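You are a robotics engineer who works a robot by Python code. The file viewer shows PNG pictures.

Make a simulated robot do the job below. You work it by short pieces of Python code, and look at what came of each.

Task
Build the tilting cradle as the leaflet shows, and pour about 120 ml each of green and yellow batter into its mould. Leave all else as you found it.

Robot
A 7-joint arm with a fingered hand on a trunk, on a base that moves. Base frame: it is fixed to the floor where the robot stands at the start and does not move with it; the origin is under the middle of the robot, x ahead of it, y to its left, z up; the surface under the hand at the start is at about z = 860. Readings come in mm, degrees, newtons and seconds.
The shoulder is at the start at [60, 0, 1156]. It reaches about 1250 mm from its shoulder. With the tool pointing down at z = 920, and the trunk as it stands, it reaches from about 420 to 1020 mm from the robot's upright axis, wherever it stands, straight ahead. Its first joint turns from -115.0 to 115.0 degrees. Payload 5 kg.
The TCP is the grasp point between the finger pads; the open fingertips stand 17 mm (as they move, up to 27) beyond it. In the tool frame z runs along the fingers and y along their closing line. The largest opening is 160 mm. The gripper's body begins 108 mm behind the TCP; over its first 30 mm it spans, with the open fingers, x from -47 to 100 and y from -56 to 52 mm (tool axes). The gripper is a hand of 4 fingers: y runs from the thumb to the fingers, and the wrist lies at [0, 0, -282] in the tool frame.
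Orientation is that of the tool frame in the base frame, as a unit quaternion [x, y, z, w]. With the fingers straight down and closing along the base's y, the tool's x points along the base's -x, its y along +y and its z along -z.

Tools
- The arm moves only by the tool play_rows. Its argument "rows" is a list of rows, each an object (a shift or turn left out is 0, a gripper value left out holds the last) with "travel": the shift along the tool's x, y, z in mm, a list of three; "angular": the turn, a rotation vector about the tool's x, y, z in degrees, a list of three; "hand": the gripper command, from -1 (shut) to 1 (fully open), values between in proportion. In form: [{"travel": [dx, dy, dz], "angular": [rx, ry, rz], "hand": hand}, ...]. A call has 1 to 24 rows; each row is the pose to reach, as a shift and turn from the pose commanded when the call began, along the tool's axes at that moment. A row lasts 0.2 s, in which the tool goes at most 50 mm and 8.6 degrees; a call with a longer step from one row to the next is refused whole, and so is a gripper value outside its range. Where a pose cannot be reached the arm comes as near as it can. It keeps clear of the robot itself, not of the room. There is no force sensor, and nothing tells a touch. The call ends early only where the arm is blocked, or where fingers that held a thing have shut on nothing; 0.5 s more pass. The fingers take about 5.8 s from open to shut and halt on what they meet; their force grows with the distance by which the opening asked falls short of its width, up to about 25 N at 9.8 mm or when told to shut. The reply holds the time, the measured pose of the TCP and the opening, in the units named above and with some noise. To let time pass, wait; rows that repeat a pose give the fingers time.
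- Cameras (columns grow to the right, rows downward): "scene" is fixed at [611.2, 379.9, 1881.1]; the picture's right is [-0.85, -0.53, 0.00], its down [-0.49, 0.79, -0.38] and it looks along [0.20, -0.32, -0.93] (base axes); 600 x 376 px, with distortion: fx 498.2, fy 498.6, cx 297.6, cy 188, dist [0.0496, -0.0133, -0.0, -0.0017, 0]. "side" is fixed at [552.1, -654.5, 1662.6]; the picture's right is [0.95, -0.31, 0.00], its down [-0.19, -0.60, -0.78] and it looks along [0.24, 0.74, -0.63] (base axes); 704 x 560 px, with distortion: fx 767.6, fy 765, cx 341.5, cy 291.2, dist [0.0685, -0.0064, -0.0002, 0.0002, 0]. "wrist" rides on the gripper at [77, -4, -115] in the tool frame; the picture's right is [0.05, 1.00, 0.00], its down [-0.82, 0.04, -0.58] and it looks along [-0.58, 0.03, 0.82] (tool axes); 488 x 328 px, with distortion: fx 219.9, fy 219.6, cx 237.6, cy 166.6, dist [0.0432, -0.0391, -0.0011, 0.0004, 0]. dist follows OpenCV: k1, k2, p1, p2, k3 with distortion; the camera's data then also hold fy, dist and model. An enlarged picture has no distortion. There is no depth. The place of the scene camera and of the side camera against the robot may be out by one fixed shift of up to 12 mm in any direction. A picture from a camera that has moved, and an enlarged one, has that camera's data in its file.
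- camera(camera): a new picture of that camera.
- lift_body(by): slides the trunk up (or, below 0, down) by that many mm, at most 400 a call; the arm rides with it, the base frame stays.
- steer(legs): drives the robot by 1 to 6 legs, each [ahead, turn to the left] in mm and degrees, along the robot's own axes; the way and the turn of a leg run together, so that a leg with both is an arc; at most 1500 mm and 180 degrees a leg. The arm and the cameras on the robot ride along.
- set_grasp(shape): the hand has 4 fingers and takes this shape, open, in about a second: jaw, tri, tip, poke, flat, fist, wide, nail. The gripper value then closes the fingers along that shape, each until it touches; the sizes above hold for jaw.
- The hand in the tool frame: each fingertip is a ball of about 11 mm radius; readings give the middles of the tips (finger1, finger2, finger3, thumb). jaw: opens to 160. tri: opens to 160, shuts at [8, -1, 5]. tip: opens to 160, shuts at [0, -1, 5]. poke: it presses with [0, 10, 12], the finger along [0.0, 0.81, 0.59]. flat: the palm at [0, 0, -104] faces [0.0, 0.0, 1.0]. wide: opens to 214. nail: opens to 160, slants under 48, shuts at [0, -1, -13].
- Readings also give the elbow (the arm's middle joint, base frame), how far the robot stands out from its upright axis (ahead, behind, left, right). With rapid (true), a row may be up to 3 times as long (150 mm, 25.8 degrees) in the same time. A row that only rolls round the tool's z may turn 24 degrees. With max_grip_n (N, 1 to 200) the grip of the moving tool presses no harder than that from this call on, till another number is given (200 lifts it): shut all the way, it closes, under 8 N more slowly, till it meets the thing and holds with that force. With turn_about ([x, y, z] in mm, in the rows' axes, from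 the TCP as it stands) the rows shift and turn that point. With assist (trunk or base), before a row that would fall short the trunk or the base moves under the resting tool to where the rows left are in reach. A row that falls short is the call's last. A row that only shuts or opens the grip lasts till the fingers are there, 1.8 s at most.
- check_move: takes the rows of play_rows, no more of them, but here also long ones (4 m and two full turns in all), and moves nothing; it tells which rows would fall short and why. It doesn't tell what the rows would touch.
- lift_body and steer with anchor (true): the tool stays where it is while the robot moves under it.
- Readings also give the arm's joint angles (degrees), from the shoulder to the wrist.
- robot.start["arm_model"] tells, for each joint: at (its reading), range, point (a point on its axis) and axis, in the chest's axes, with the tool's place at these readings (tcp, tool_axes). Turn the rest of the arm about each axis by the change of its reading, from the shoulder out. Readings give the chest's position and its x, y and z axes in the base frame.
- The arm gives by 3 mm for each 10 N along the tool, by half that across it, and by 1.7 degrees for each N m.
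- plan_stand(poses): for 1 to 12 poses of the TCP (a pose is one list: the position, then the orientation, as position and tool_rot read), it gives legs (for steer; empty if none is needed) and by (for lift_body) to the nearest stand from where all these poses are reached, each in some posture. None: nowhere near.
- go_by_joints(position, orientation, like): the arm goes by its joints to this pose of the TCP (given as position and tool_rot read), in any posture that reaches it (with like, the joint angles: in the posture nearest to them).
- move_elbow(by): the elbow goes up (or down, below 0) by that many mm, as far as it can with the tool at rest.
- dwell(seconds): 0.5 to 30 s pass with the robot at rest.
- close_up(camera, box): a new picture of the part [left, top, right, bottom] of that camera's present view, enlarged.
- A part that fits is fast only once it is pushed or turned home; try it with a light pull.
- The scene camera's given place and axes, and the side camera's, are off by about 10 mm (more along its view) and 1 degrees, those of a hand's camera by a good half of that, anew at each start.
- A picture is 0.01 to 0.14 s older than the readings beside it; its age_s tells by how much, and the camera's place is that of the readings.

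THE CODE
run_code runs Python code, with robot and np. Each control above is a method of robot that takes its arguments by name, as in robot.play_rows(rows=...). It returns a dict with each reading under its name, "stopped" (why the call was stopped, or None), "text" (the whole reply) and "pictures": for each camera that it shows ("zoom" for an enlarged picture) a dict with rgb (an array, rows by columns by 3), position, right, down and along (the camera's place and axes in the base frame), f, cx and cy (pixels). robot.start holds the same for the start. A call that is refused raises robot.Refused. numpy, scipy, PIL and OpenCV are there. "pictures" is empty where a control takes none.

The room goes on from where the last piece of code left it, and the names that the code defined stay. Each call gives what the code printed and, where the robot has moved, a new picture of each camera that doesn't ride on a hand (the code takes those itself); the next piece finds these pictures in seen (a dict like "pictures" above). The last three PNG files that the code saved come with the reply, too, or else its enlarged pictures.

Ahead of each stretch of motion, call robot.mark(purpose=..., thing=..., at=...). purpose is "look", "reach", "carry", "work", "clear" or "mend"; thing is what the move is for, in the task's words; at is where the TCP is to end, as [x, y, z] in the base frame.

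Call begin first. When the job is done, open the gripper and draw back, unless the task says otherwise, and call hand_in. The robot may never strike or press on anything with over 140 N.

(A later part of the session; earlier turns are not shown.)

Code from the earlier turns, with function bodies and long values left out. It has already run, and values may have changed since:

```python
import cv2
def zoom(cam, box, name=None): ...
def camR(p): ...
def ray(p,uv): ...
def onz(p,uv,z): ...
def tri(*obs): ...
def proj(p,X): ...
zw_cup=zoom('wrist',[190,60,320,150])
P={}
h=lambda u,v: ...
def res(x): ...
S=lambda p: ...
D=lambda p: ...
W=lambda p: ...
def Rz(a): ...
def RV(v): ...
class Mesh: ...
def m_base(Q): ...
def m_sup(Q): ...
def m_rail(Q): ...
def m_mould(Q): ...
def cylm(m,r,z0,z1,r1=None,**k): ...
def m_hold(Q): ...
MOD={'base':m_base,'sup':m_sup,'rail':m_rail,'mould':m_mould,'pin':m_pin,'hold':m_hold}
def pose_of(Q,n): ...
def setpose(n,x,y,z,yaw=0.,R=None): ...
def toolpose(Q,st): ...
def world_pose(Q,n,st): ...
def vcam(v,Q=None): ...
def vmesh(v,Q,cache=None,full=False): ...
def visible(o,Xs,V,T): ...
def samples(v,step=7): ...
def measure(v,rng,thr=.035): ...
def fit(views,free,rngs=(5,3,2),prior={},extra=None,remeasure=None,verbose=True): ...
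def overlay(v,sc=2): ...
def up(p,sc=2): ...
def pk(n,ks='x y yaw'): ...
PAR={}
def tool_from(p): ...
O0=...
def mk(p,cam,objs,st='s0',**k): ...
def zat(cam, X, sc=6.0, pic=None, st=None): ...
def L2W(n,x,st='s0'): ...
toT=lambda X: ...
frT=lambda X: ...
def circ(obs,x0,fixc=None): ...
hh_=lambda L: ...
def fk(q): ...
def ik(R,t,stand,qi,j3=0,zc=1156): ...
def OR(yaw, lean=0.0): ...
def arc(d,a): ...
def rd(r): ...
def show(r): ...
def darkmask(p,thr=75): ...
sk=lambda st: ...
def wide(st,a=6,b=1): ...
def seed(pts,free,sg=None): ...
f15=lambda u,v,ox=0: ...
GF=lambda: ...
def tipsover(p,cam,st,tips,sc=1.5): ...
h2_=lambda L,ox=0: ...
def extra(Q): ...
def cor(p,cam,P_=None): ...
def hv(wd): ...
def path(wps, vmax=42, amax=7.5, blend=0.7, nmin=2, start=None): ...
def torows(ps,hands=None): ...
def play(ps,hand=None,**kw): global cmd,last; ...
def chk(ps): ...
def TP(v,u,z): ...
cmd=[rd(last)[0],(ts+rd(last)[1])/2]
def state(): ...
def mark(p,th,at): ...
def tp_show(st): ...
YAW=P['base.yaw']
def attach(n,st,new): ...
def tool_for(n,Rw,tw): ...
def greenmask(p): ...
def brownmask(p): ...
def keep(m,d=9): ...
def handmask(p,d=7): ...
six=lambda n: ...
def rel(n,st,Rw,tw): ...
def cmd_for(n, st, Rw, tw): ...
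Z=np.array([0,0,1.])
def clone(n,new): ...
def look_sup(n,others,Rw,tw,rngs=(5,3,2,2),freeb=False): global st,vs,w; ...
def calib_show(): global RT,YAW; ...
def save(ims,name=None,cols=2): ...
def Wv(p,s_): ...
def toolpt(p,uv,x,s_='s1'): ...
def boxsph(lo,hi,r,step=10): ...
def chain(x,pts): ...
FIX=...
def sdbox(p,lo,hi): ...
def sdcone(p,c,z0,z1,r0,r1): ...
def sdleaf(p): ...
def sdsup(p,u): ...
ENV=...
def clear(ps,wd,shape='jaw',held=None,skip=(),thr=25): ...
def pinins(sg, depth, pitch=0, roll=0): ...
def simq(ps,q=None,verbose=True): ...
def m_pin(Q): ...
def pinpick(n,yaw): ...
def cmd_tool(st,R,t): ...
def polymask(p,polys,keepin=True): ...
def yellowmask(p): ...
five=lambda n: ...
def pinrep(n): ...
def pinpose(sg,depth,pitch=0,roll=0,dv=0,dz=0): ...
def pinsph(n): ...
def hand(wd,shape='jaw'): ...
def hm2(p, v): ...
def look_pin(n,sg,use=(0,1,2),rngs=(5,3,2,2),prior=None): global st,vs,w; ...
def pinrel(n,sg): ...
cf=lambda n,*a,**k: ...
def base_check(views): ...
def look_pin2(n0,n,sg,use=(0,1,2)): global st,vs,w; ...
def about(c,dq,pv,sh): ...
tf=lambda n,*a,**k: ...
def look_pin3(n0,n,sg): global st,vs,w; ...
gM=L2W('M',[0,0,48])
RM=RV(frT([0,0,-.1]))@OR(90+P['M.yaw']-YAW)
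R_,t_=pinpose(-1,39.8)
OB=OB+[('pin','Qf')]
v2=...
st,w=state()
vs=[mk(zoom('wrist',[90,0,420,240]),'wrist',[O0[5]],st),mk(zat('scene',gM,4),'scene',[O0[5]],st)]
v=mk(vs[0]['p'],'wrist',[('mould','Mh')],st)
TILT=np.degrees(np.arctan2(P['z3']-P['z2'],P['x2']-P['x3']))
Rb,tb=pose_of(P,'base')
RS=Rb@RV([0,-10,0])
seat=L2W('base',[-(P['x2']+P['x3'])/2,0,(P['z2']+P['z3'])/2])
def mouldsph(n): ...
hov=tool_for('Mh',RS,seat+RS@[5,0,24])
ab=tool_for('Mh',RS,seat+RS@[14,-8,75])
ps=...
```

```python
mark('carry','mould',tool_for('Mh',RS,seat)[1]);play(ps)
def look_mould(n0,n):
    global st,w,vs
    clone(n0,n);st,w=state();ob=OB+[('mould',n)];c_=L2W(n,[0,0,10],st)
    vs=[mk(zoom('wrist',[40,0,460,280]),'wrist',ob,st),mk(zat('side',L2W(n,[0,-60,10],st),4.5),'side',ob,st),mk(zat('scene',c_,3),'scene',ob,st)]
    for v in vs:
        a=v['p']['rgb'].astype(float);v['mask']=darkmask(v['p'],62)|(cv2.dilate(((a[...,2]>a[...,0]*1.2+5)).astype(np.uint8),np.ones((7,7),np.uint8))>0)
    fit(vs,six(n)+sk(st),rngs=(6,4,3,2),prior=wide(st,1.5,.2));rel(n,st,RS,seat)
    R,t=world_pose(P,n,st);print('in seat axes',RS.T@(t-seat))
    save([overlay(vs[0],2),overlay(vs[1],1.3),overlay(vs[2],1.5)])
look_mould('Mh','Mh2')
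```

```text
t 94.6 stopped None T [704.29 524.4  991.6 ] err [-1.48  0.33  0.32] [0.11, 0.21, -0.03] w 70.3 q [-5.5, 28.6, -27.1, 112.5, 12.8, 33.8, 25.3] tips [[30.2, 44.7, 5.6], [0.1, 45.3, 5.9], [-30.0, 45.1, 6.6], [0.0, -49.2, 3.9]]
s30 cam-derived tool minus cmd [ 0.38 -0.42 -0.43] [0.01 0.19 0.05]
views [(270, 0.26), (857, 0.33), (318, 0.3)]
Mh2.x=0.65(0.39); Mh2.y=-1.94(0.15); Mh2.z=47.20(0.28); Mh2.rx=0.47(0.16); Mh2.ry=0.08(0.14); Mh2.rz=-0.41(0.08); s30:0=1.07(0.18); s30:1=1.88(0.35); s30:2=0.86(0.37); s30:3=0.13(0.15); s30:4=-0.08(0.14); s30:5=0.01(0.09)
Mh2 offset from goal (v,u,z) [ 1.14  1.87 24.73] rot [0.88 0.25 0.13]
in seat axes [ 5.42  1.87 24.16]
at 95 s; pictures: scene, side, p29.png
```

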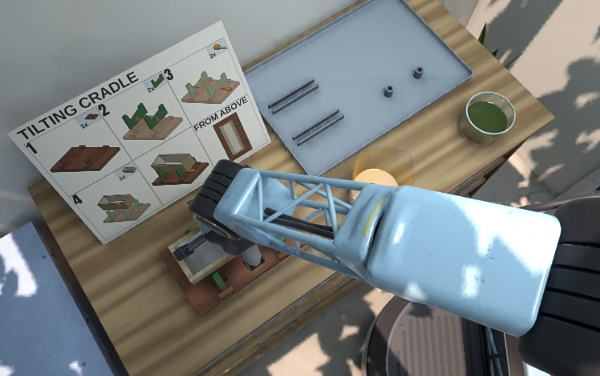

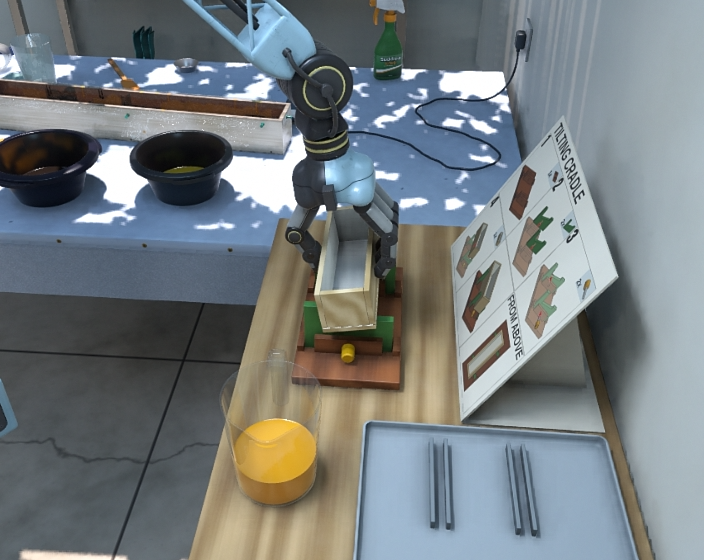

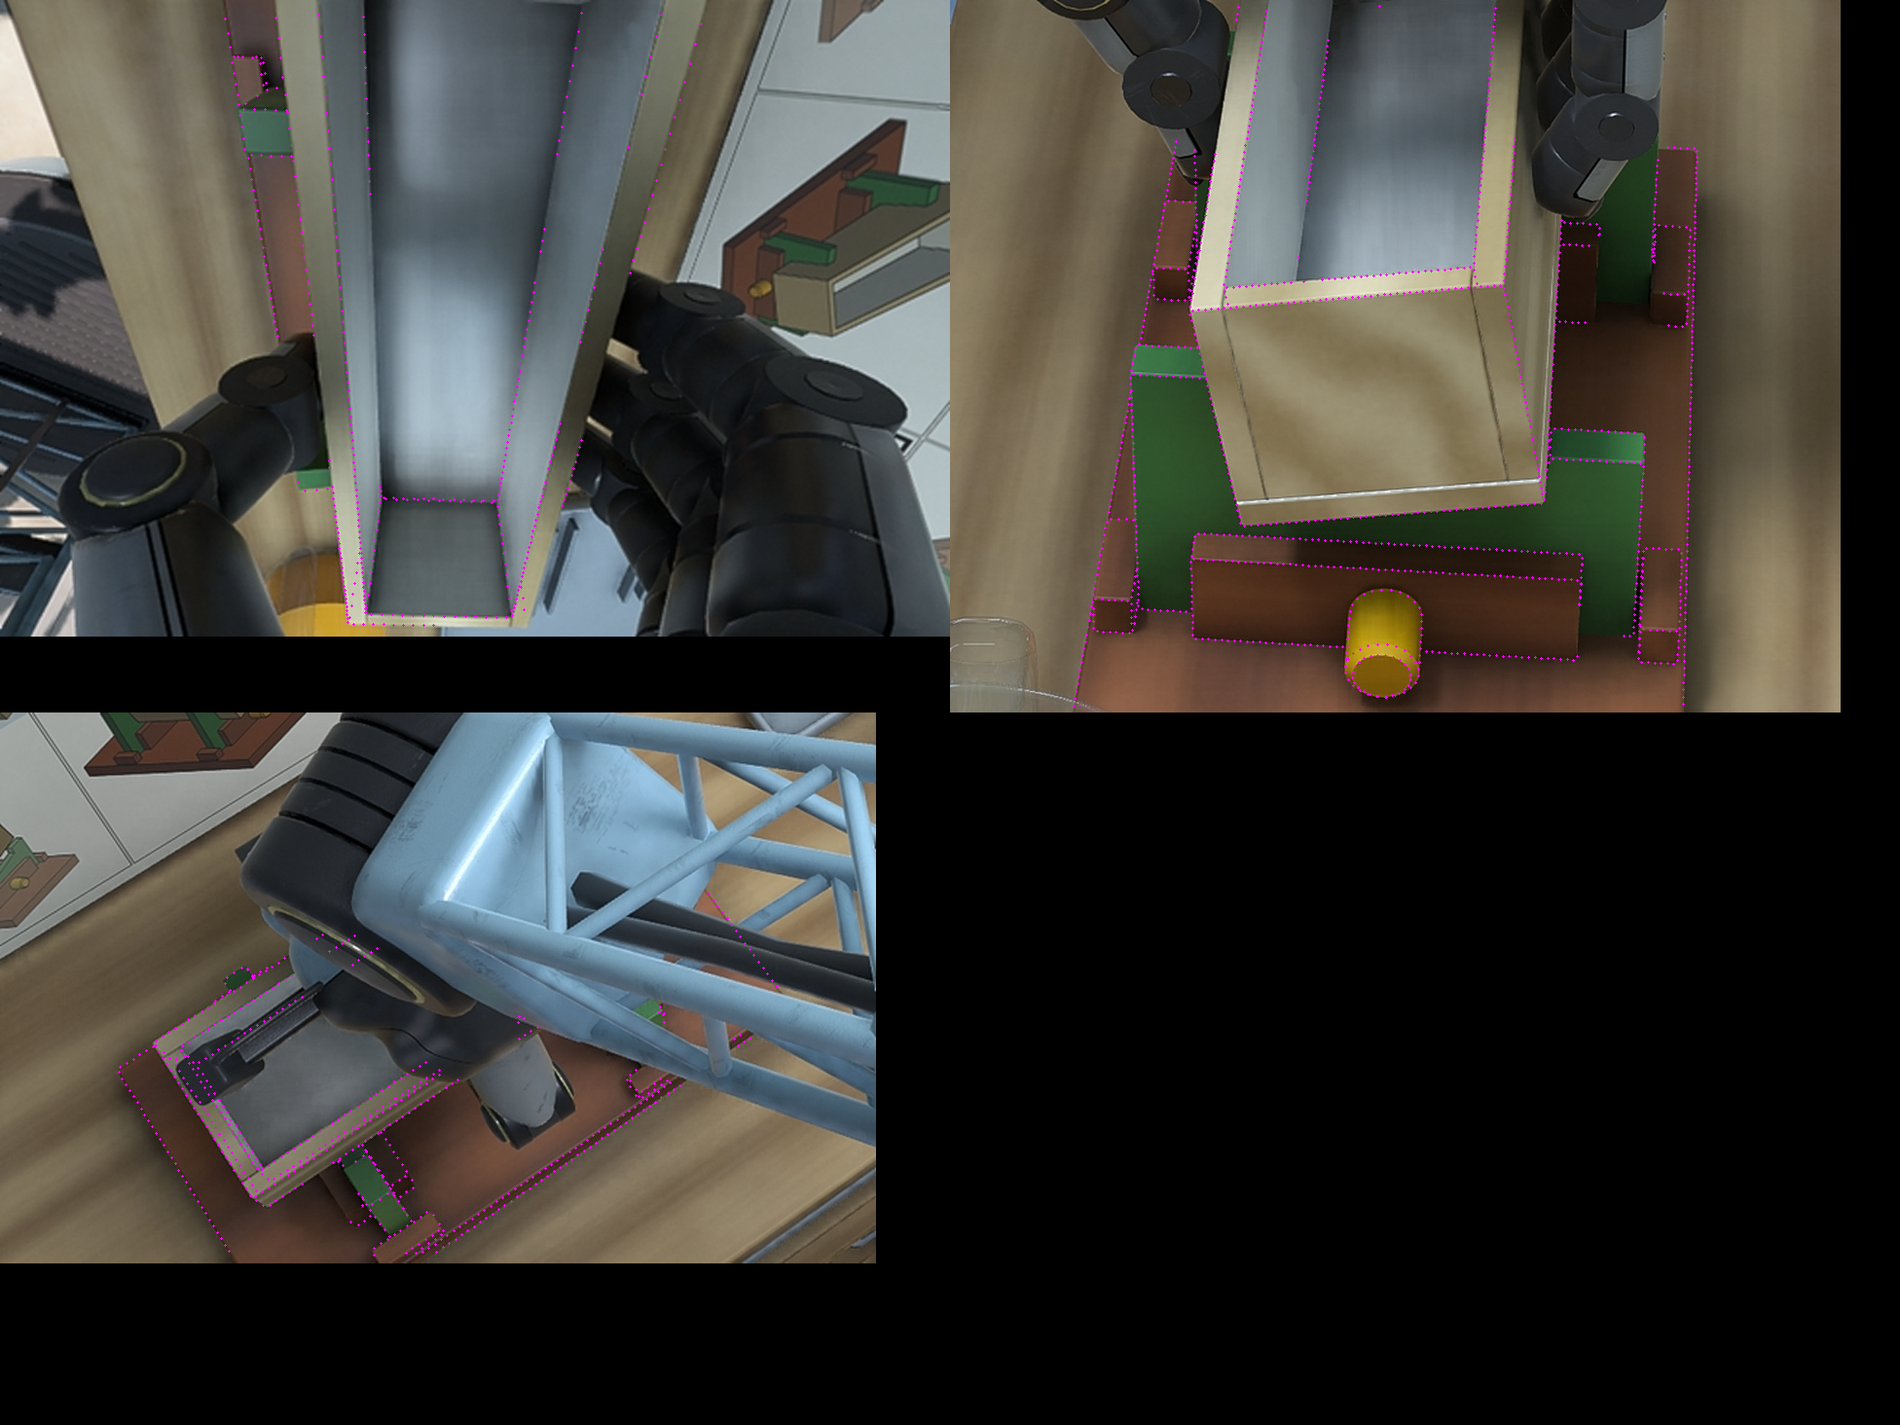

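```python
RS2=Rz(-.3)@RS
play([cmd_for('Mh2',st,RS2,seat+RS@[x_,0,z_]) for x_,z_ in[(1.5,21.5),(-1.2,18),(-1.3,13),(-1.3,7),(-1.5,2),(-1.7,-1.3)]])
look_mould('Mh2','Mh3')
```

```text
t 96.0 stopped None T [701.71 523.32 966.9 ] err [-1.26  0.35  1.92] [0.04, 0.01, 0.05] w 70.3 q [-5.9, 30.6, -27.0, 113.3, 12.9, 31.2, 26.2] tips [[30.2, 44.7, 5.6], [0.1, 45.3, 5.9], [-30.0, 45.1, 6.6], [0.0, -49.2, 3.9]]
s31 cam-derived tool minus cmd [-1.23  0.52  1.82] [ 0.05 -0.07  0.1 ]
views [(277, 0.25), (746, 0.31), (335, 0.33)]
Mh3.x=0.98(0.38); Mh3.y=-1.99(0.16); Mh3.z=46.98(0.28); Mh3.rx=0.78(0.16); Mh3.ry=0.23(0.15); Mh3.rz=-0.31(0.08); s31:0=1.82(0.16); s31:1=0.31(0.32); s31:2=0.70(0.38); s31:3=0.13(0.15); s31:4=-0.04(0.14); s31:5=-0.01(0.09)
Mh3 offset from goal (v,u,z) [-1.7   0.13  0.77] rot [ 0.32 -0.07 -0.12]
in seat axes [-1.54  0.13  1.05]
at 96 s; pictures: scene, side, p30.png
```

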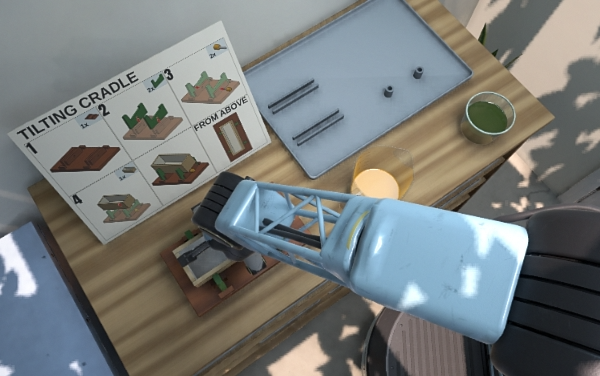

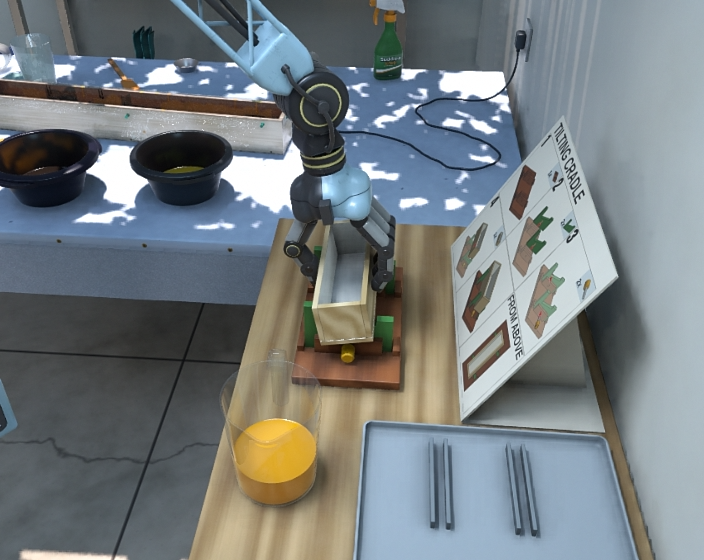

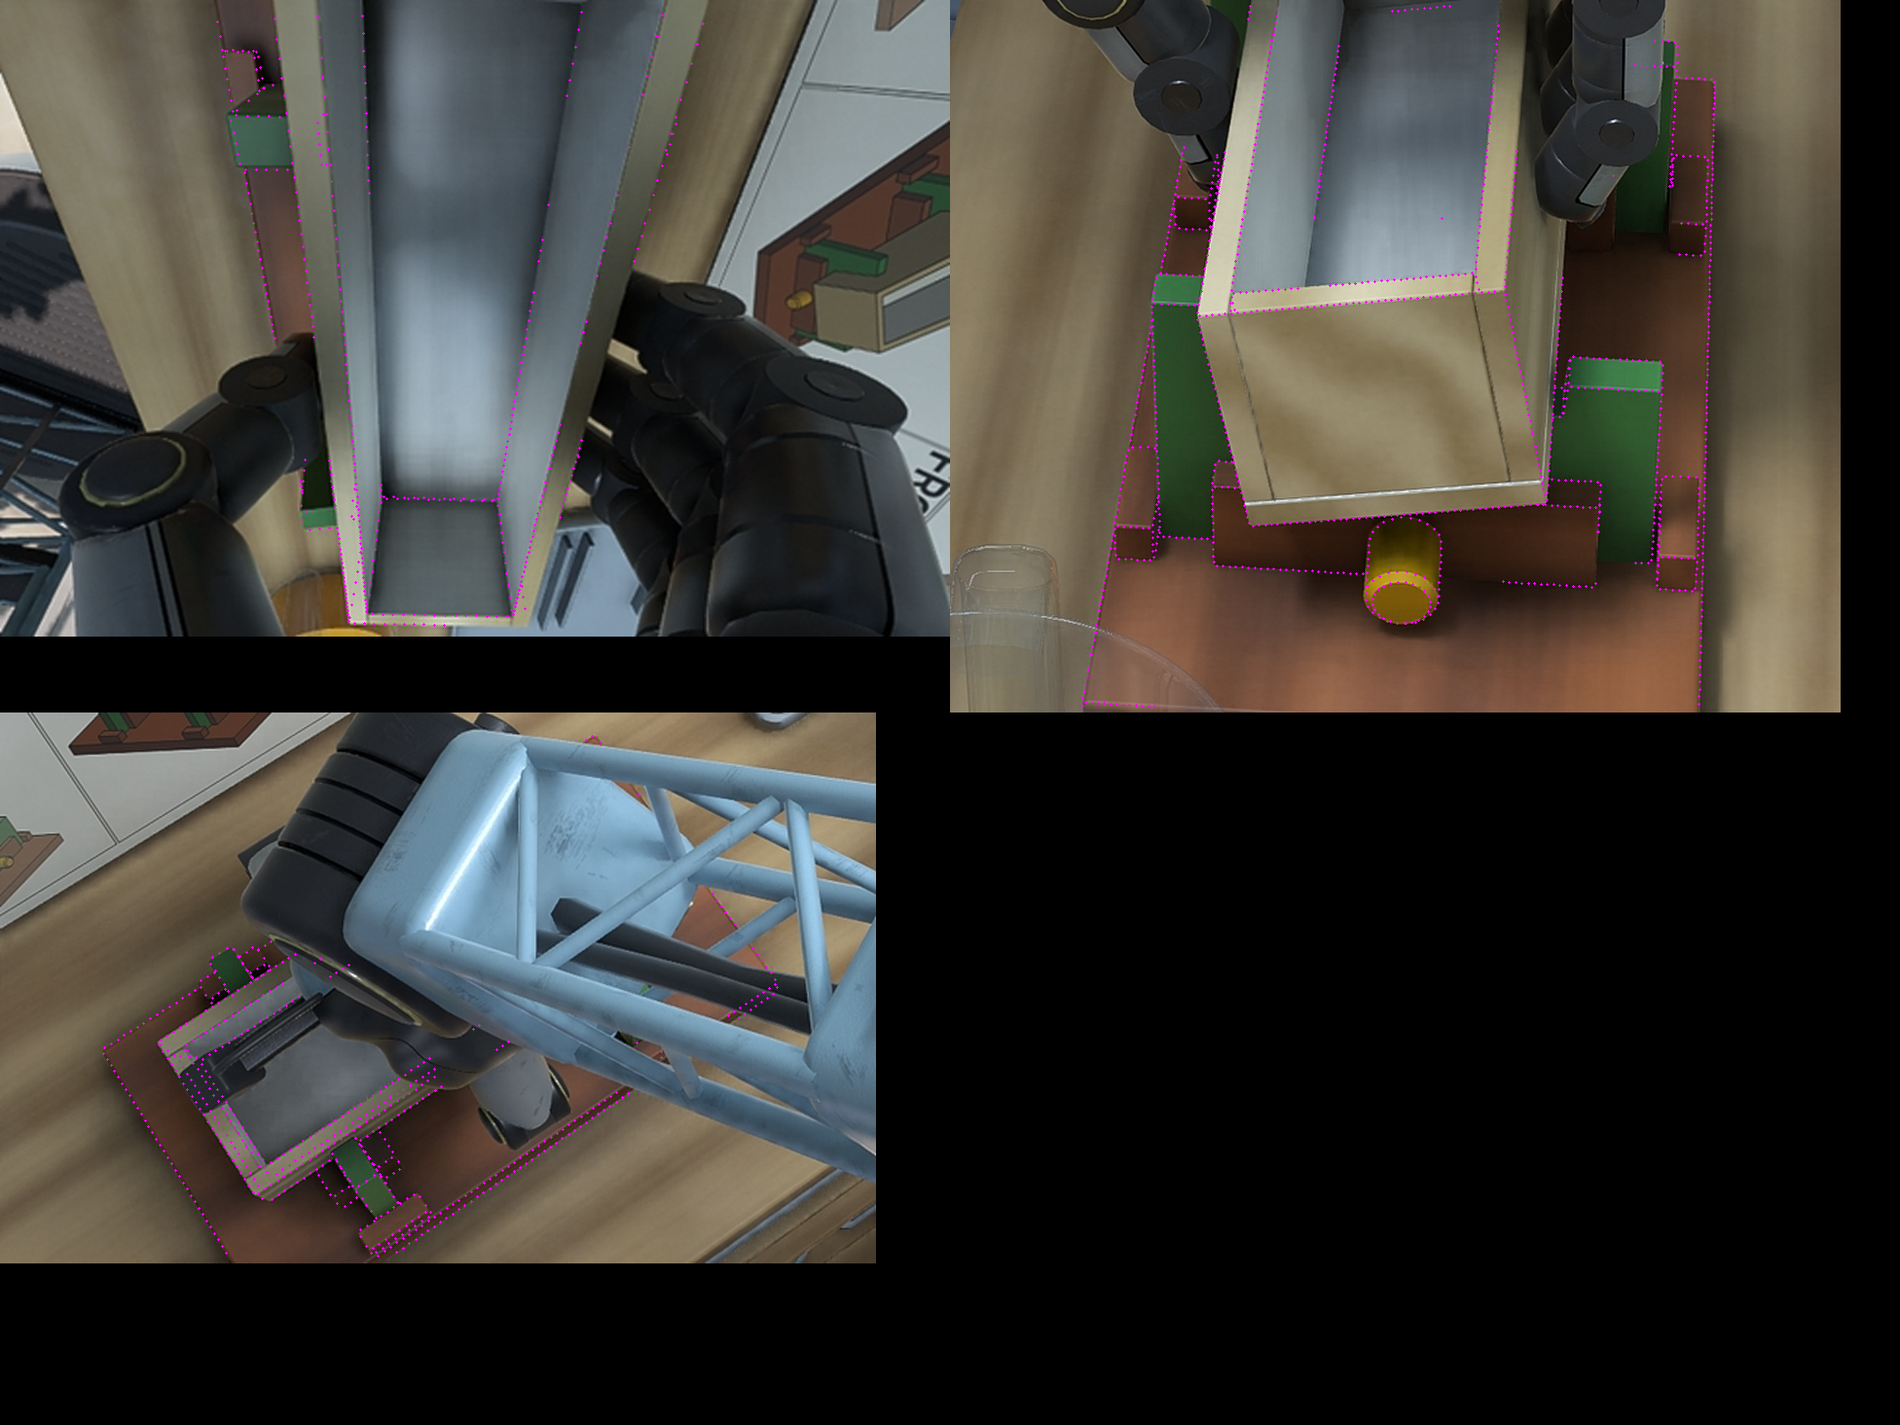

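```python
k_=1.947
print(toolpt(vs[0]['p'],(700/k_,297/k_),41.5),toolpt(vs[0]['p'],(832/k_,384/k_),42.5),toolpt(vs[0]['p'],(266/k_,377/k_),13.6),toolpt(vs[0]['p'],(133/k_,470/k_),17))
FW=[9,70.3,160]
FK=np.array([[47.84,-51.26],toolpt(vs[0]['p'],(832/k_,384/k_),42.5)[1:],[71.36,-57.44]]);FD=np.array([[32.56,-12.2],toolpt(vs[0]['p'],(700/k_,297/k_),41.5)[1:],[85.2,-19.3]])
TK=np.array([[-52.7,-52.3],toolpt(vs[0]['p'],(133/k_,470/k_),17)[1:],[-67.3,-58.2]]);TD=np.array([[-27.9,-16.8],toolpt(vs[0]['p'],(266/k_,377/k_),13.6)[1:],[-85.9,-18]])
qi=lambda A,wd,ws=FW:tuple(np.polyval(np.polyfit(ws,A[:,k],2),wd) for k in(0,1))
def digit(n,wd):
    if n=='thumb':
        ws=[7.5,73.5,160];return chain(0,[(-36,-115,15),qi(TK,wd,ws)+(16,),qi(TD,wd,ws)+(13.5,),(-wd/2-12.5,4,13)])
    return chain({'f1':30,'f2':0,'f3':-30}[n],[(32,-112,13),qi(FK,wd)+(13.5,),qi(FD,wd)+(11.7,),(wd/2+10.3,6,11)])
def hand(wd,shape='jaw'):
    return dict(FIX,**{n:digit(n,wd[n] if isinstance(wd,dict) else wd) for n in('f1','f2','f3','thumb')})
def closure(R,t,f):
    out={}
    for n in('f1','f2','f3','thumb'):
        for wd in np.arange(160,20,-.5):
            A=digit(n,wd);p=toT(A[:,:3]@R.T+t);d=f(p)-A[:,3]
            if d.min()<=0: i=d.argmin();out[n]=(float(wd),int(i),round(float(p[i,2]-862),1),round(float(d[-1]),1));break
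    return out
CUP=TP(629.2,-86.2,862);fc=lambda p:sdcone(p,[629.2,-86.2],862,931.5,43,53.2)
for ln,h_ in[(0,48),(15,45),(25,42),(35,38),(35,34),(45,35)]:
    R=OR(90,ln);print(ln,h_,closure(R,CUP+Z*h_-R@[0,0,5],fc))
JUG=TP(634,223.5,862);fj=lambda p:sdcone(p,[634,223.5],862,1004.5,51.4,58.8)
for ln,h_ in[(-35,105),(-45,100),(-45,90),(-55,90)]:
    R=OR(94,ln);t=JUG+Z*h_-R@[0,0,5];print(ln,h_,closure(R,t,fj));clear([(R,t)],140,thr=40)
```

```text
[ 41.5   59.49 -15.5 ] [ 42.5   66.72 -55.4 ] [ 13.6  -54.81 -19.11] [ 17.   -69.5  -59.08]
0 48 {'f1': (85.0, 20, 47.0, -0.2), 'f2': (101.0, 20, 47.0, -0.1), 'f3': (85.0, 20, 47.0, -0.2), 'thumb': (105.0, 15, 68.4, 1.8)}
15 45 {'f1': (87.5, 20, 51.8, -0.2), 'f2': (100.0, 20, 44.0, -0.2), 'f3': (83.0, 20, 36.3, -0.1), 'thumb': (103.5, 13, 68.4, 1.5)}
25 42 {'f1': (90.0, 20, 53.8, -0.1), 'f2': (99.0, 20, 41.1, -0.2), 'f3': (82.5, 20, 28.4, -0.1), 'thumb': (100.5, 15, 60.5, 0.5)}
35 38 {'f1': (92.5, 20, 54.4, -0.1), 'f2': (98.0, 20, 37.2, -0.2), 'f3': (82.5, 20, 20.0, -0.1), 'thumb': (98.5, 19, 42.0, 0.1)}
35 34 {'f1': (91.0, 20, 50.4, -0.2), 'f2': (97.0, 20, 33.2, -0.1), 'f3': (81.0, 20, 16.0, -0.2), 'thumb': (97.0, 19, 38.0, -0.1)}
45 35 {'f1': (95.5, 20, 55.5, -0.1), 'f2': (97.0, 20, 34.3, -0.2), 'f3': (83.0, 20, 13.1, -0.2), 'thumb': (97.0, 20, 35.7, -0.2)}
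-35 105 {'f1': (104.0, 20, 87.0, -0.2), 'f2': (115.0, 20, 104.2, -0.0), 'f3': (107.0, 20, 121.4, -0.1), 'thumb': (115.0, 17, 115.3, 0.1)}
1 clearance [('thumb-jug', 4.3, 0), ('f2-jug', 8.1, 0), ('f3-jug', 8.5, 0), ('f1-jug', 16.1, 0), ('cam-handle', 31.4, 0), ('f1-handle', 36.1, 0), ('palm-handle', 36.8, 0)]
-45 100 {'f1': (105.5, 20, 78.1, -0.2), 'f2': (114.5, 20, 99.3, -0.0), 'f3': (109.5, 20, 120.5, -0.0), 'thumb': (114.0, 19, 103.4, -0.1)}
1 clearance [('f3-jug', 6.8, 0), ('thumb-jug', 7.1, 0), ('f2-jug', 10.9, 0), ('palm-handle', 15.1, 0), ('f1-jug', 15.6, 0), ('f1-handle', 20.9, 0), ('cam-handle', 28.6, 0), ('palm-jug', 36.2, 0), ('f2-handle', 37.4, 0), ('thumb-handle', 37.7, 0)]
-45 90 {'f1': (104.5, 20, 68.1, -0.1), 'f2': (113.0, 20, 89.3, -0.2), 'f3': (108.0, 20, 110.5, -0.2), 'thumb': (113.0, 19, 93.4, -0.1)}
1 clearance [('f3-jug', 4.4, 0), ('palm-handle', 6.5, 0), ('thumb-jug', 7.4, 0), ('f2-jug', 9.3, 0), ('f1-handle', 13.6, 0), ('f1-jug', 16.1, 0), ('cam-handle', 26.0, 0), ('palm-jug', 29.1, 0), ('f2-handle', 30.2, 0), ('thumb-handle', 31.6, 0)]
-55 90 {'f1': (106.5, 20, 64.9, -0.1), 'f2': (113.0, 20, 89.4, -0.2), 'f3': (111.0, 20, 114.0, -0.1), 'thumb': (113.0, 20, 90.6, -0.1)}
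1 clearance [('palm-handle', 0.5, 0), ('f3-jug', 6.4, 0), ('f1-handle', 8.1, 0), ('thumb-jug', 9.7, 0), ('f2-jug', 12.4, 0), ('f1-jug', 15.4, 0), ('f2-handle', 18.0, 0), ('thumb-handle', 22.9, 0), ('palm-jug', 29.7, 0), ('cam-handle', 31.5, 0), ('f3-handle', 38.8, 0)]
at 96 s; pictures: none, as the robot has not moved
```

```python
R_,t_=world_pose(P,'Mh3',st);setpose('Mf',*t_,0.,RS);MT=t_
def sdmould(p):
    R,t=pose_of(P,'Mf');q=(frT(p)-t)@R
    return np.maximum(sdbox(q,[-38,-110,0],[38,110,69.6]),-sdbox(q,[-30,-102,8],[30,102,500]))
ENV['mould']=sdmould
c0=tuple(cmd);u1=(c0[0],c0[1]+RS@[.3,0,1.5]);p1=(c0[0],c0[1]+RS@[0,0,62])
mark('clear','mould',p1[1])
play([u1,u1]+path([p1],start=u1,vmax=36),hand=[None,92]+[135]*10)
RC=OR(90,35);gC=CUP+Z*38-RC@[0,0,5];preC=(RC,gC-RC@[0,0,50]+Z*22)
ps=path([(OR(90,5),TP(715,420,1075)),(OR(90,25),TP(690,100,1075)),(RC,gC+frT([3,-25,140])),preC],vmax=44)
clear(ps+path([(RC,gC)],start=preC,vmax=15),135,thr=35)
mark('reach','cup of green batter',gC);play(ps,hand=135)
st,w=state();OM=OB+[('mould','Mf')]
vm=[mk(zat('side',L2W('Mf',[0,-10,20]),3.4),'side',OM,st),mk(zat('scene',L2W('Mf',[0,0,20]),2.8),'scene',OM,st),mk(zat('side',L2W('Mf',[0,70,30]),6),'side',OM,st),mk(zat('scene',L2W('Mf',[0,-70,30]),5.5),'scene',OM,st)]
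fit(vm,six('Mf')+pk('base'),rngs=(4,3,2));rel('Mf',st,RS,seat)
fit(vm,['mw','mw2','mf'],rngs=(3,2))
save([overlay(vm[0],1.3),overlay(vm[1],1.5),overlay(vm[2],1.3),overlay(vm[3],1.5)])
cw=zat('wrist',CUP+Z*55,1.8,st=st);stc=st;save([up(cw,2),up(w,2)])
```

```text
t 98.7 stopped None T [ 691.12  523.23 1025.8 ] err [-1.08  0.29 -0.24] [-0.03, -0.09, 0.05] w 134.0 q [-9.4, 25.3, -30.1, 112.9, 9.4, 36.9, 29.2] tips [[29.9, 78.7, 6.8], [-0.4, 77.2, 7.8], [-29.9, 76.5, 7.5], [0.6, -79.1, 4.1]]
26 clearance [('f3-table', 9.6, 25), ('thumb-cup', 10.6, 25), ('f2-cup', 14.4, 25), ('f1-cup', 15.2, 23), ('f3-tray', 23.4, 25), ('f3-cup', 24.5, 24), ('thumb-table', 26.4, 25), ('f2-table', 26.8, 25), ('f2-tray', 29.6, 25)]
t 102.9 stopped None T [ 628.36 -117.8   966.3 ] err [-0.84 -0.05 -0.75] [-0.03, -0.17, -0.14] w 134.4 q [73.0, 39.1, -32.9, 109.0, 42.8, 74.8, -77.1] tips [[29.9, 78.7, 6.8], [0.9, 77.7, 6.8], [-29.9, 76.5, 7.5], [0.0, -81.1, 4.2]]
s32 cam-derived tool minus cmd [-0.83 -0.61  0.08] [-0.06 -0.11 -0.04]
views [(886, 0.29), (676, 0.29), (755, 0.35), (593, 0.29)]
Mf.x=857.32(0.05); Mf.y=210.33(0.08); Mf.z=921.07(0.08); Mf.rx=0.06(0.04); Mf.ry=-0.04(0.05); Mf.rz=-0.09(0.02); base.x=857.77(0.04); base.y=210.68(0.05); base.yaw=-22.59(0.03)
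Mf offset from goal (v,u,z) [-1.67 -0.48  0.89] rot [ 0.07 -0.04 -0.08]
views [(884, 0.3), (676, 0.28), (763, 0.35), (592, 0.31)]
mw=7.61(0.04); mw2=7.47(0.11); mf=7.35(0.15)
at 103 s; pictures: scene, side, p31.png, p32.png
```

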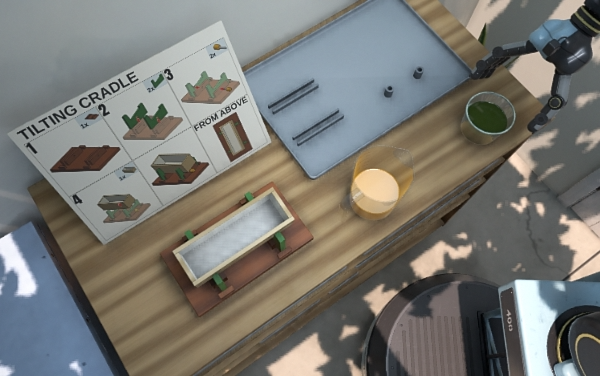

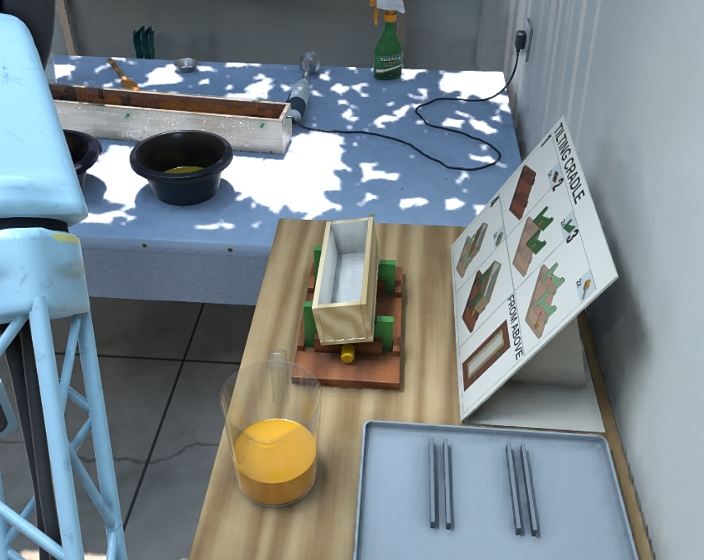

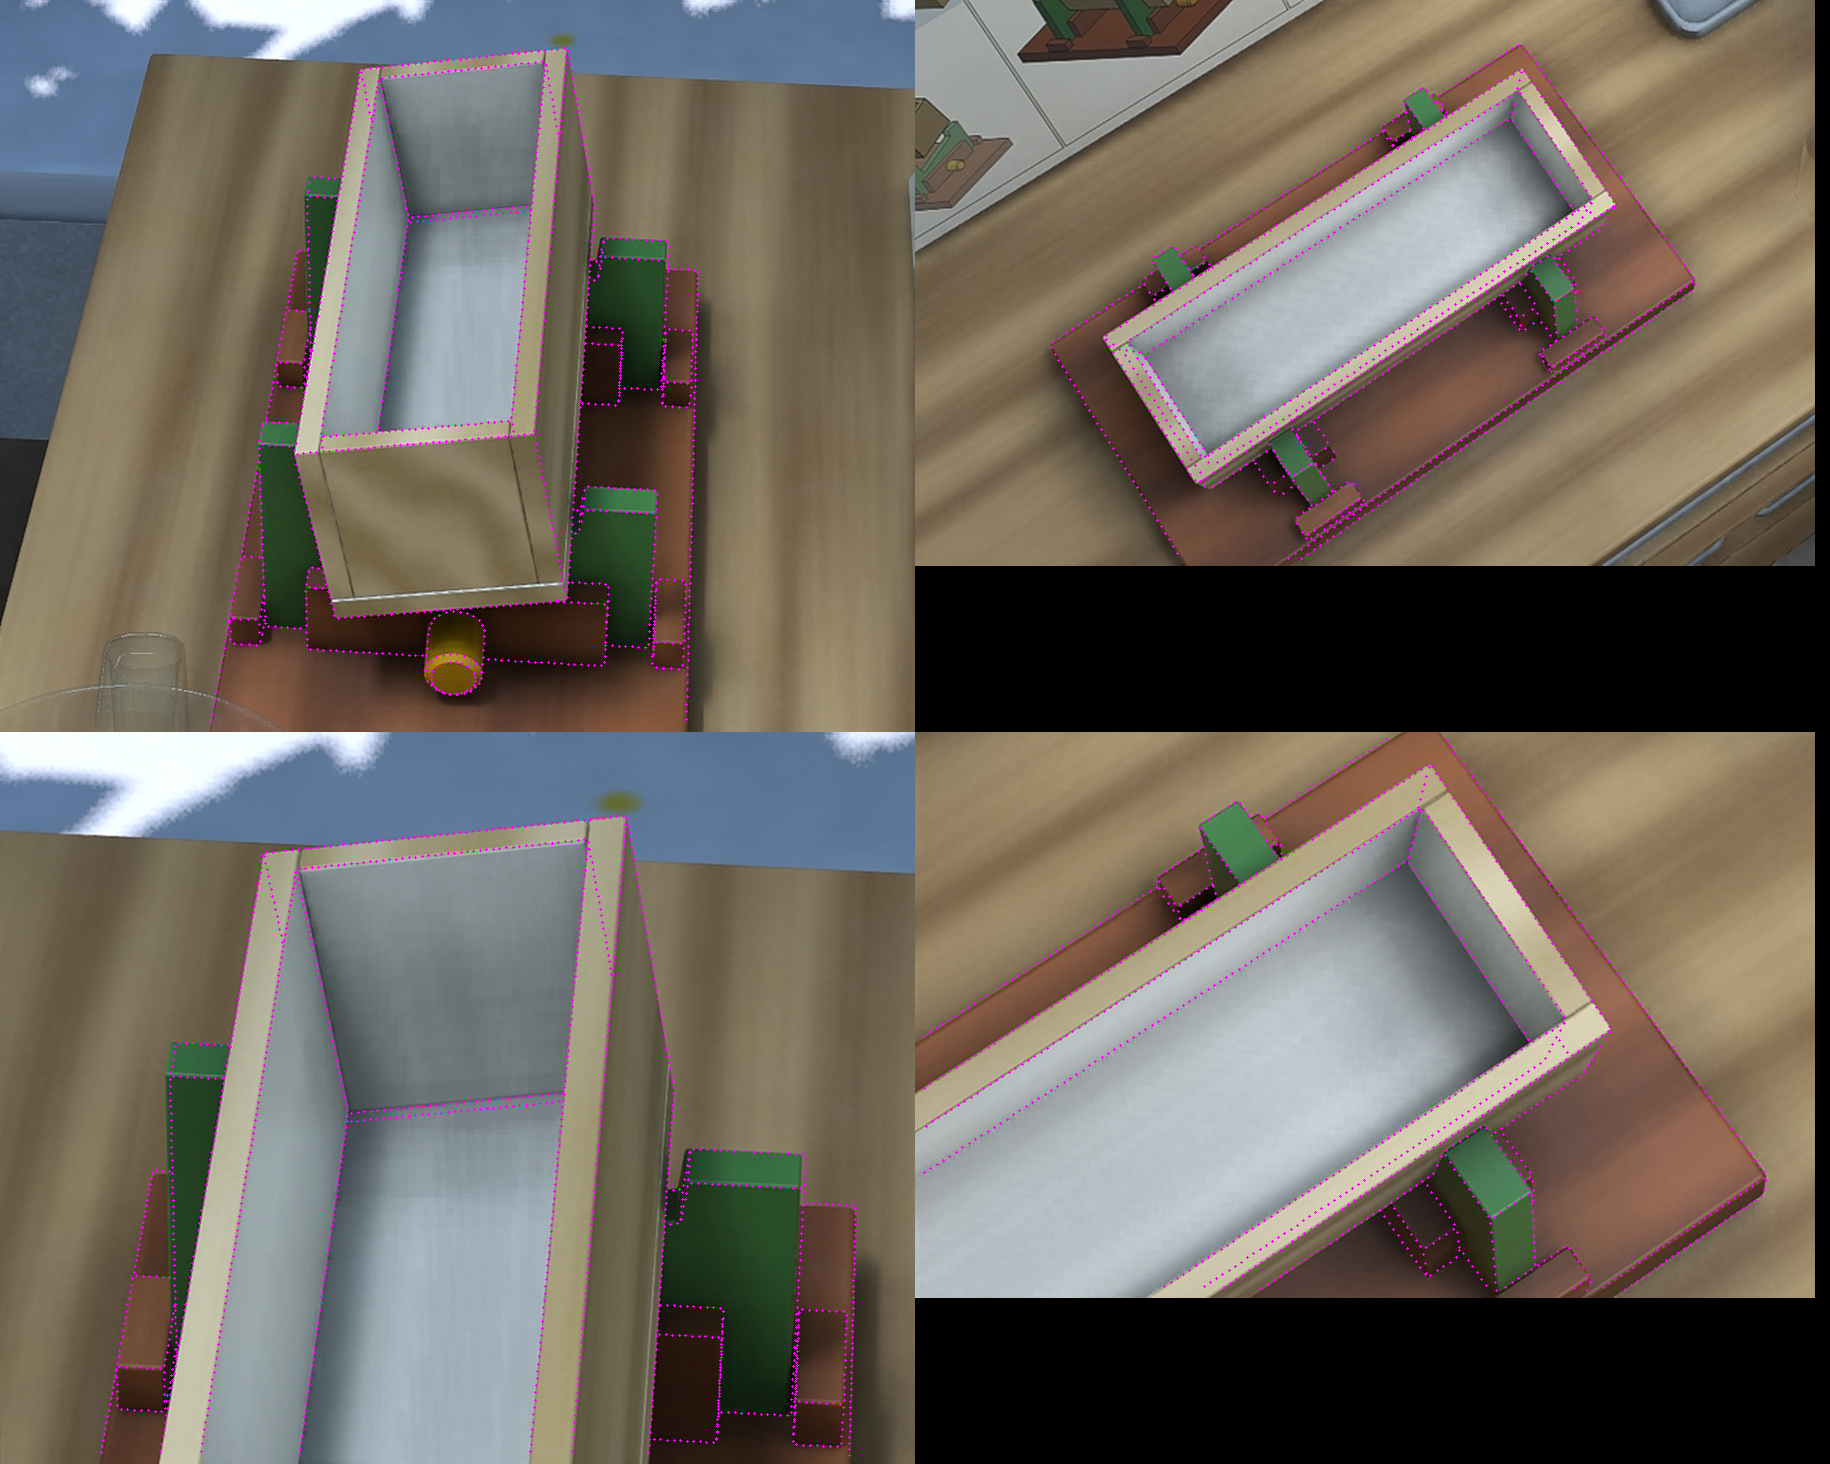

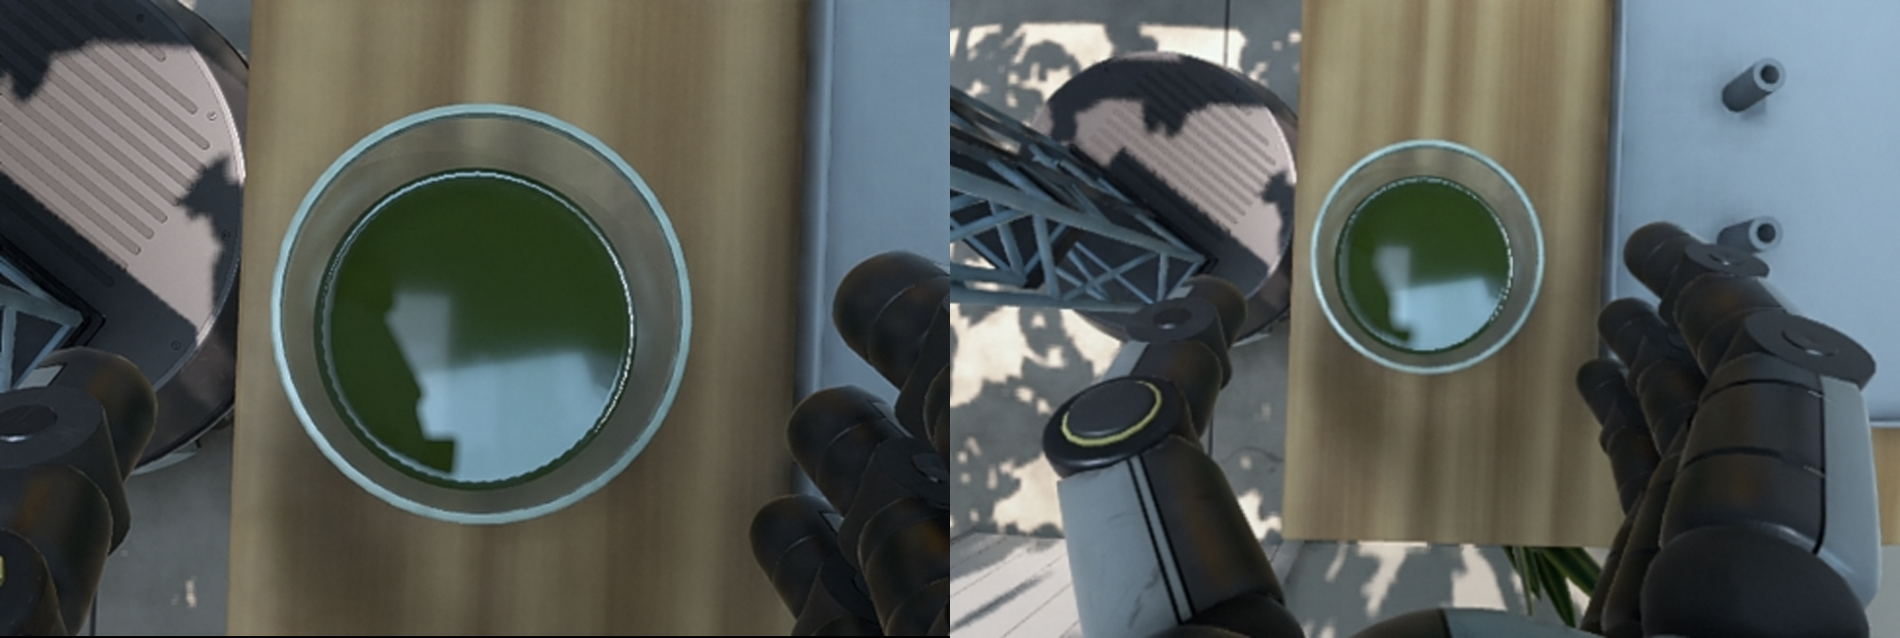

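```python
C96=[(np.cos(a),np.sin(a)) for a in np.arange(96)*np.pi/48]
def rings(*rz):
    m=Mesh()
    for r_,z_ in rz: m.loop([(r_*a,r_*b,z_) for a,b in C96])
    m.T.append((0,0,0));return m
MOD['cuprim']=lambda Q:rings((Q['cR'],Q['cH']))
MOD['cupin']=lambda Q:rings((Q['cRi'],Q['cH']+.7))
MOD['cupliq']=lambda Q:rings((Q['cRl'],Q['cL']))
MOD['cupbot']=lambda Q:rings((Q['cR0'],.5))
P.update(cR=53.4,cH=69,cRi=51,cRl=46.15,cL=41.5,cR0=43.1);setpose('C',*CUP,YAW)
gs=zat('scene',CUP+Z*40,6)
oc=[('cuprim','C'),('cupin','C'),('cupliq','C')]
vc=[mk(gs,'scene',oc,st),mk(zw_cup,'wrist',oc,'s0'),mk(cw,'wrist',oc,st),mk(gs,'scene',[('cupbot','C')],st),mk(zw_cup,'wrist',[('cupbot','C')],'s0')]
vc[3]['mask']=polymask(gs,[[(0,200),(195,200),(250,285),(330,300),(330,376),(0,376)]]);vc[4]['mask']=polymask(zw_cup,[[(200,0),(330,0),(330,42),(270,45),(210,95)]])
vc.append(mk(zoom('wrist',[330,10,480,140]),'wrist',O0[8:],st));vc[-1]['mask']=darkmask(vc[-1]['p'],50)
fit(vc,['cR','cH','cRi','cRl','cL','cR0']+pk('C','x y')+sk(st),rngs=(5,3,2,2),prior=wide(st,1,.12));print(toT(L2W('C',[0,0,0])));tp_show(st)
save([overlay(vc[0],1.6),overlay(vc[2],2),overlay(vc[3],1.6),overlay(vc[1],2)])
```

```text
views [(236, 0.35), (277, 0.29), (272, 0.15), (38, 0.56), (22, 0.49), (137, 0.22)]
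cR=52.85(0.06); cH=70.37(0.13); cRi=50.32(0.06); cRl=46.37(0.12); cL=39.37(0.34); cR0=42.97(0.15); C.x=547.42(0.06); C.y=-322.21(0.07); s32:0=-0.03(0.14); s32:1=0.61(0.16); s32:2=0.14(0.30); s32:3=0.12(0.10); s32:4=-0.00(0.07); s32:5=0.10(0.04)
[629.32 -86.31 862.  ]
tool by vision [ 628.11 -117.81  967.28] minus cmd [-1.09 -0.06  0.23] [ 0.05 -0.06  0.06]
at 103 s; pictures: p33.png
```

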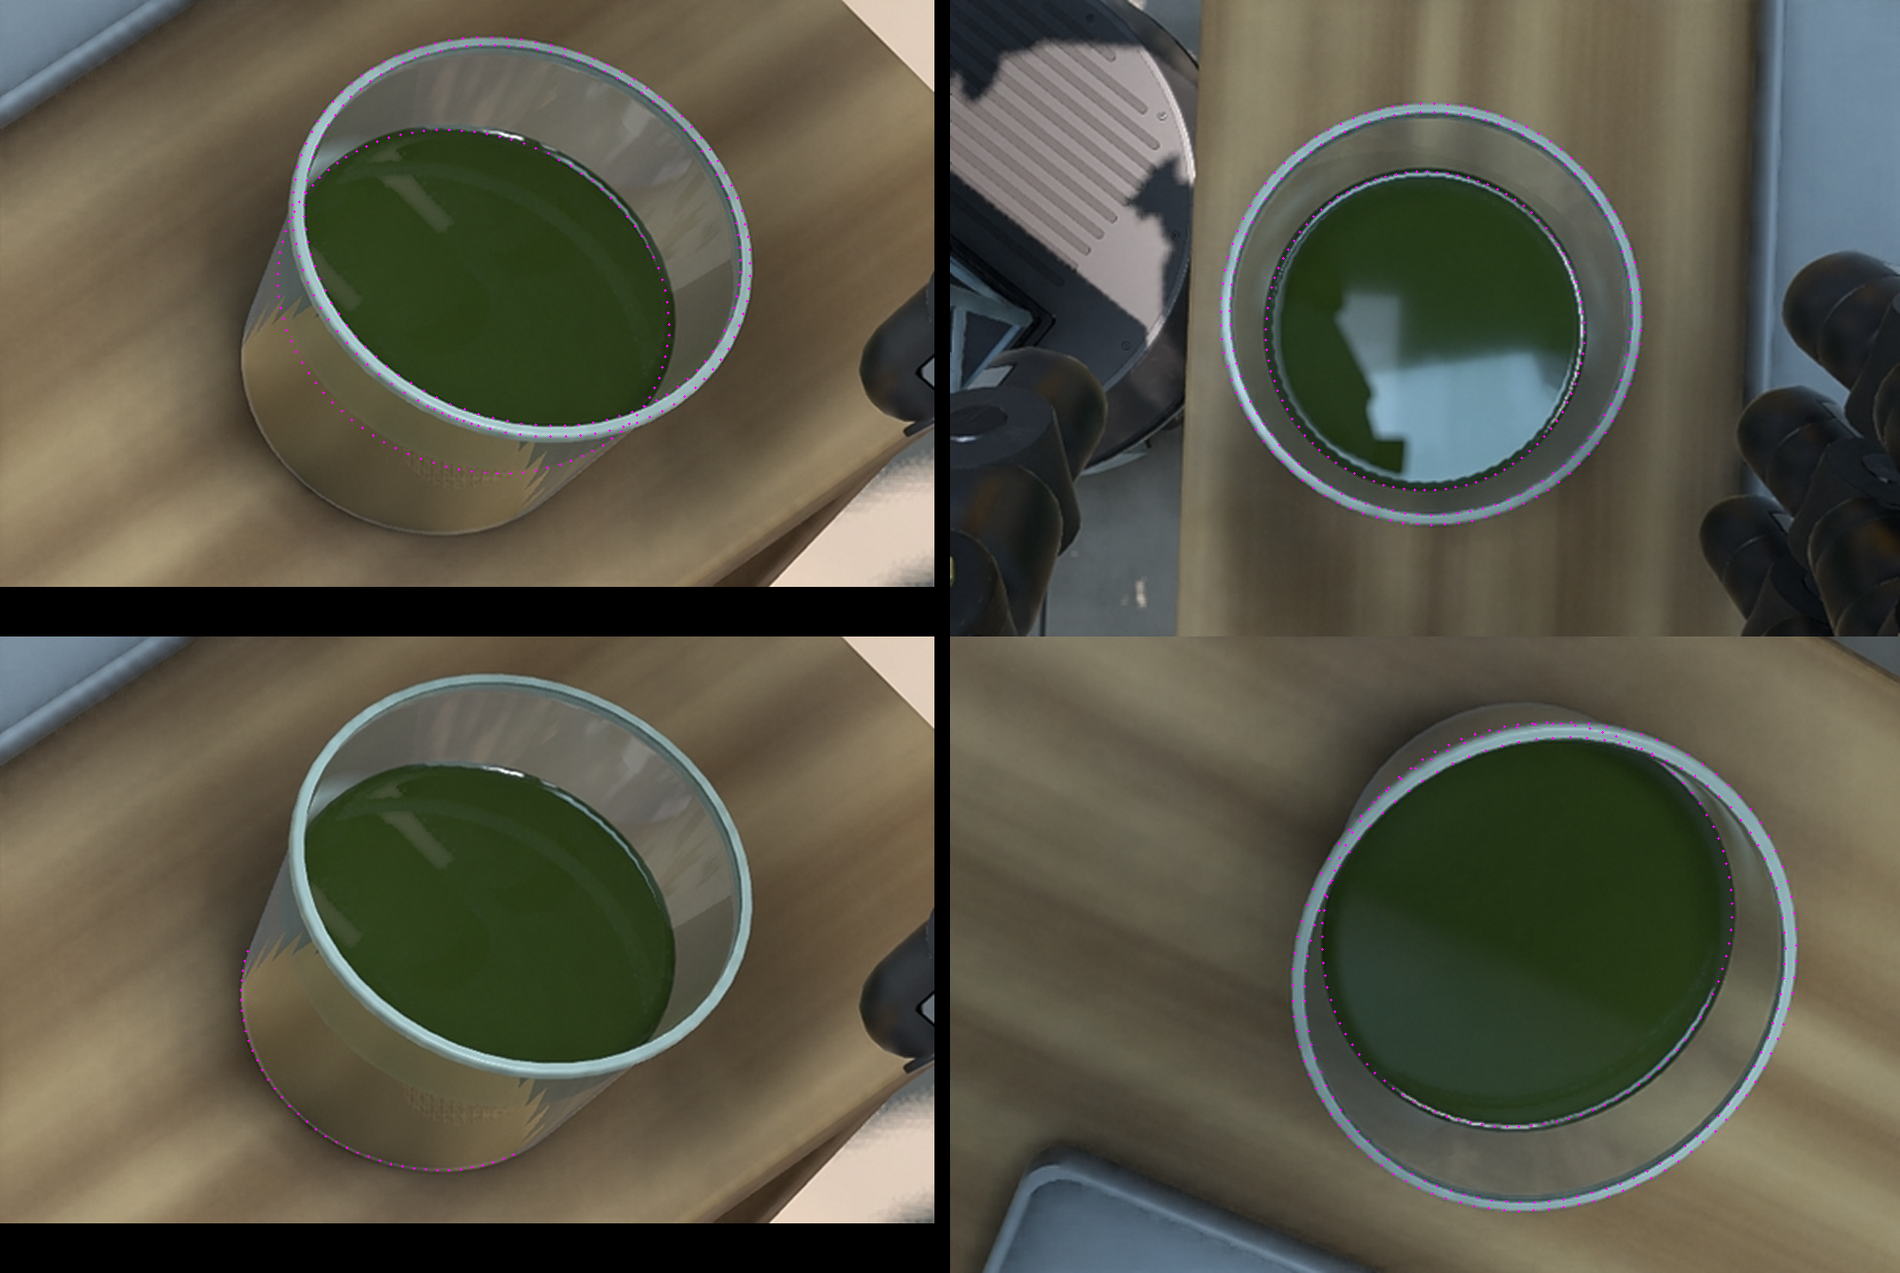

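```python
def vol_below(r0,r1,z0,z1,th,d):
    # ml in a frustum under the plane -x*sin(th)+z*cos(th)=d (tilted toward +x)
    z=np.linspace(z0,z1,400);r=r0+(r1-r0)*(z-z0)/(z1-z0);t=np.radians(max(th,1e-3))
    x=np.clip((z*np.cos(t)-d)/np.sin(t)/r,-1,1);return np.mean(r*r*(np.arccos(x)-x*np.sqrt(1-x*x)))*(z1-z0)/1000
def cupcap(th,head=0): t=np.radians(th);return vol_below(41.3,50.4,3,71,th,-50.4*np.sin(t)+71*np.cos(t)+head)
V0c=vol_below(41.3,50.4,3,71,0,40.5);print(V0c)
for th in range(28,66,3): print(th,[round(V0c-cupcap(th,h_),0) for h_ in(0,2,4)])
gC=L2W('C',[0,0,38])-RC@[0,-.5,5]+frT([1.,0,-.2])
ps=path([(RC,gC)],vmax=22)
r=play(ps+[ps[-1]],hand=[124]*(len(ps)-2)+[112,112,40],max_grip_n=16)
st,w=state();cw=zat('wrist',CUP+Z*55,1.2,st=st);gs=zat('scene',CUP+Z*50,3.5)
save([overlay(mk(cw,'wrist',oc,st),2),overlay(mk(gs,'scene',oc+[('cupbot','C')],st),1.6)])
```

```text
226.77335522426162
28 [np.float64(-31.0), np.float64(-46.0), np.float64(-62.0)]
31 [np.float64(-9.0), np.float64(-24.0), np.float64(-40.0)]
34 [np.float64(15.0), np.float64(-2.0), np.float64(-18.0)]
37 [np.float64(39.0), np.float64(22.0), np.float64(6.0)]
40 [np.float64(62.0), np.float64(46.0), np.float64(30.0)]
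43 [np.float64(85.0), np.float64(69.0), np.float64(54.0)]
46 [np.float64(105.0), np.float64(90.0), np.float64(76.0)]
49 [np.float64(123.0), np.float64(110.0), np.float64(96.0)]
52 [np.float64(139.0), np.float64(127.0), np.float64(114.0)]
55 [np.float64(154.0), np.float64(142.0), np.float64(130.0)]
58 [np.float64(167.0), np.float64(156.0), np.float64(145.0)]
61 [np.float64(179.0), np.float64(169.0), np.float64(158.0)]
64 [np.float64(189.0), np.float64(180.0), np.float64(170.0)]
t 106.0 stopped None T [628.85 -88.87 902.4 ] err [-1.96  0.3  -1.5 ] [-0.17, -0.38, -0.1] w 81.1 q [72.9, 43.0, -29.6, 112.2, 46.9, 68.4, -80.3] tips [[30.4, 47.4, 5.7], [0.5, 50.4, 5.8], [-29.6, 43.7, 5.9], [-0.7, -58.7, 4.6]]
s33 cam-derived tool minus cmd [-1.39  0.25 -0.75] [-0.16 -0.25  0.11]
at 106 s; pictures: scene, side, p34.png
```

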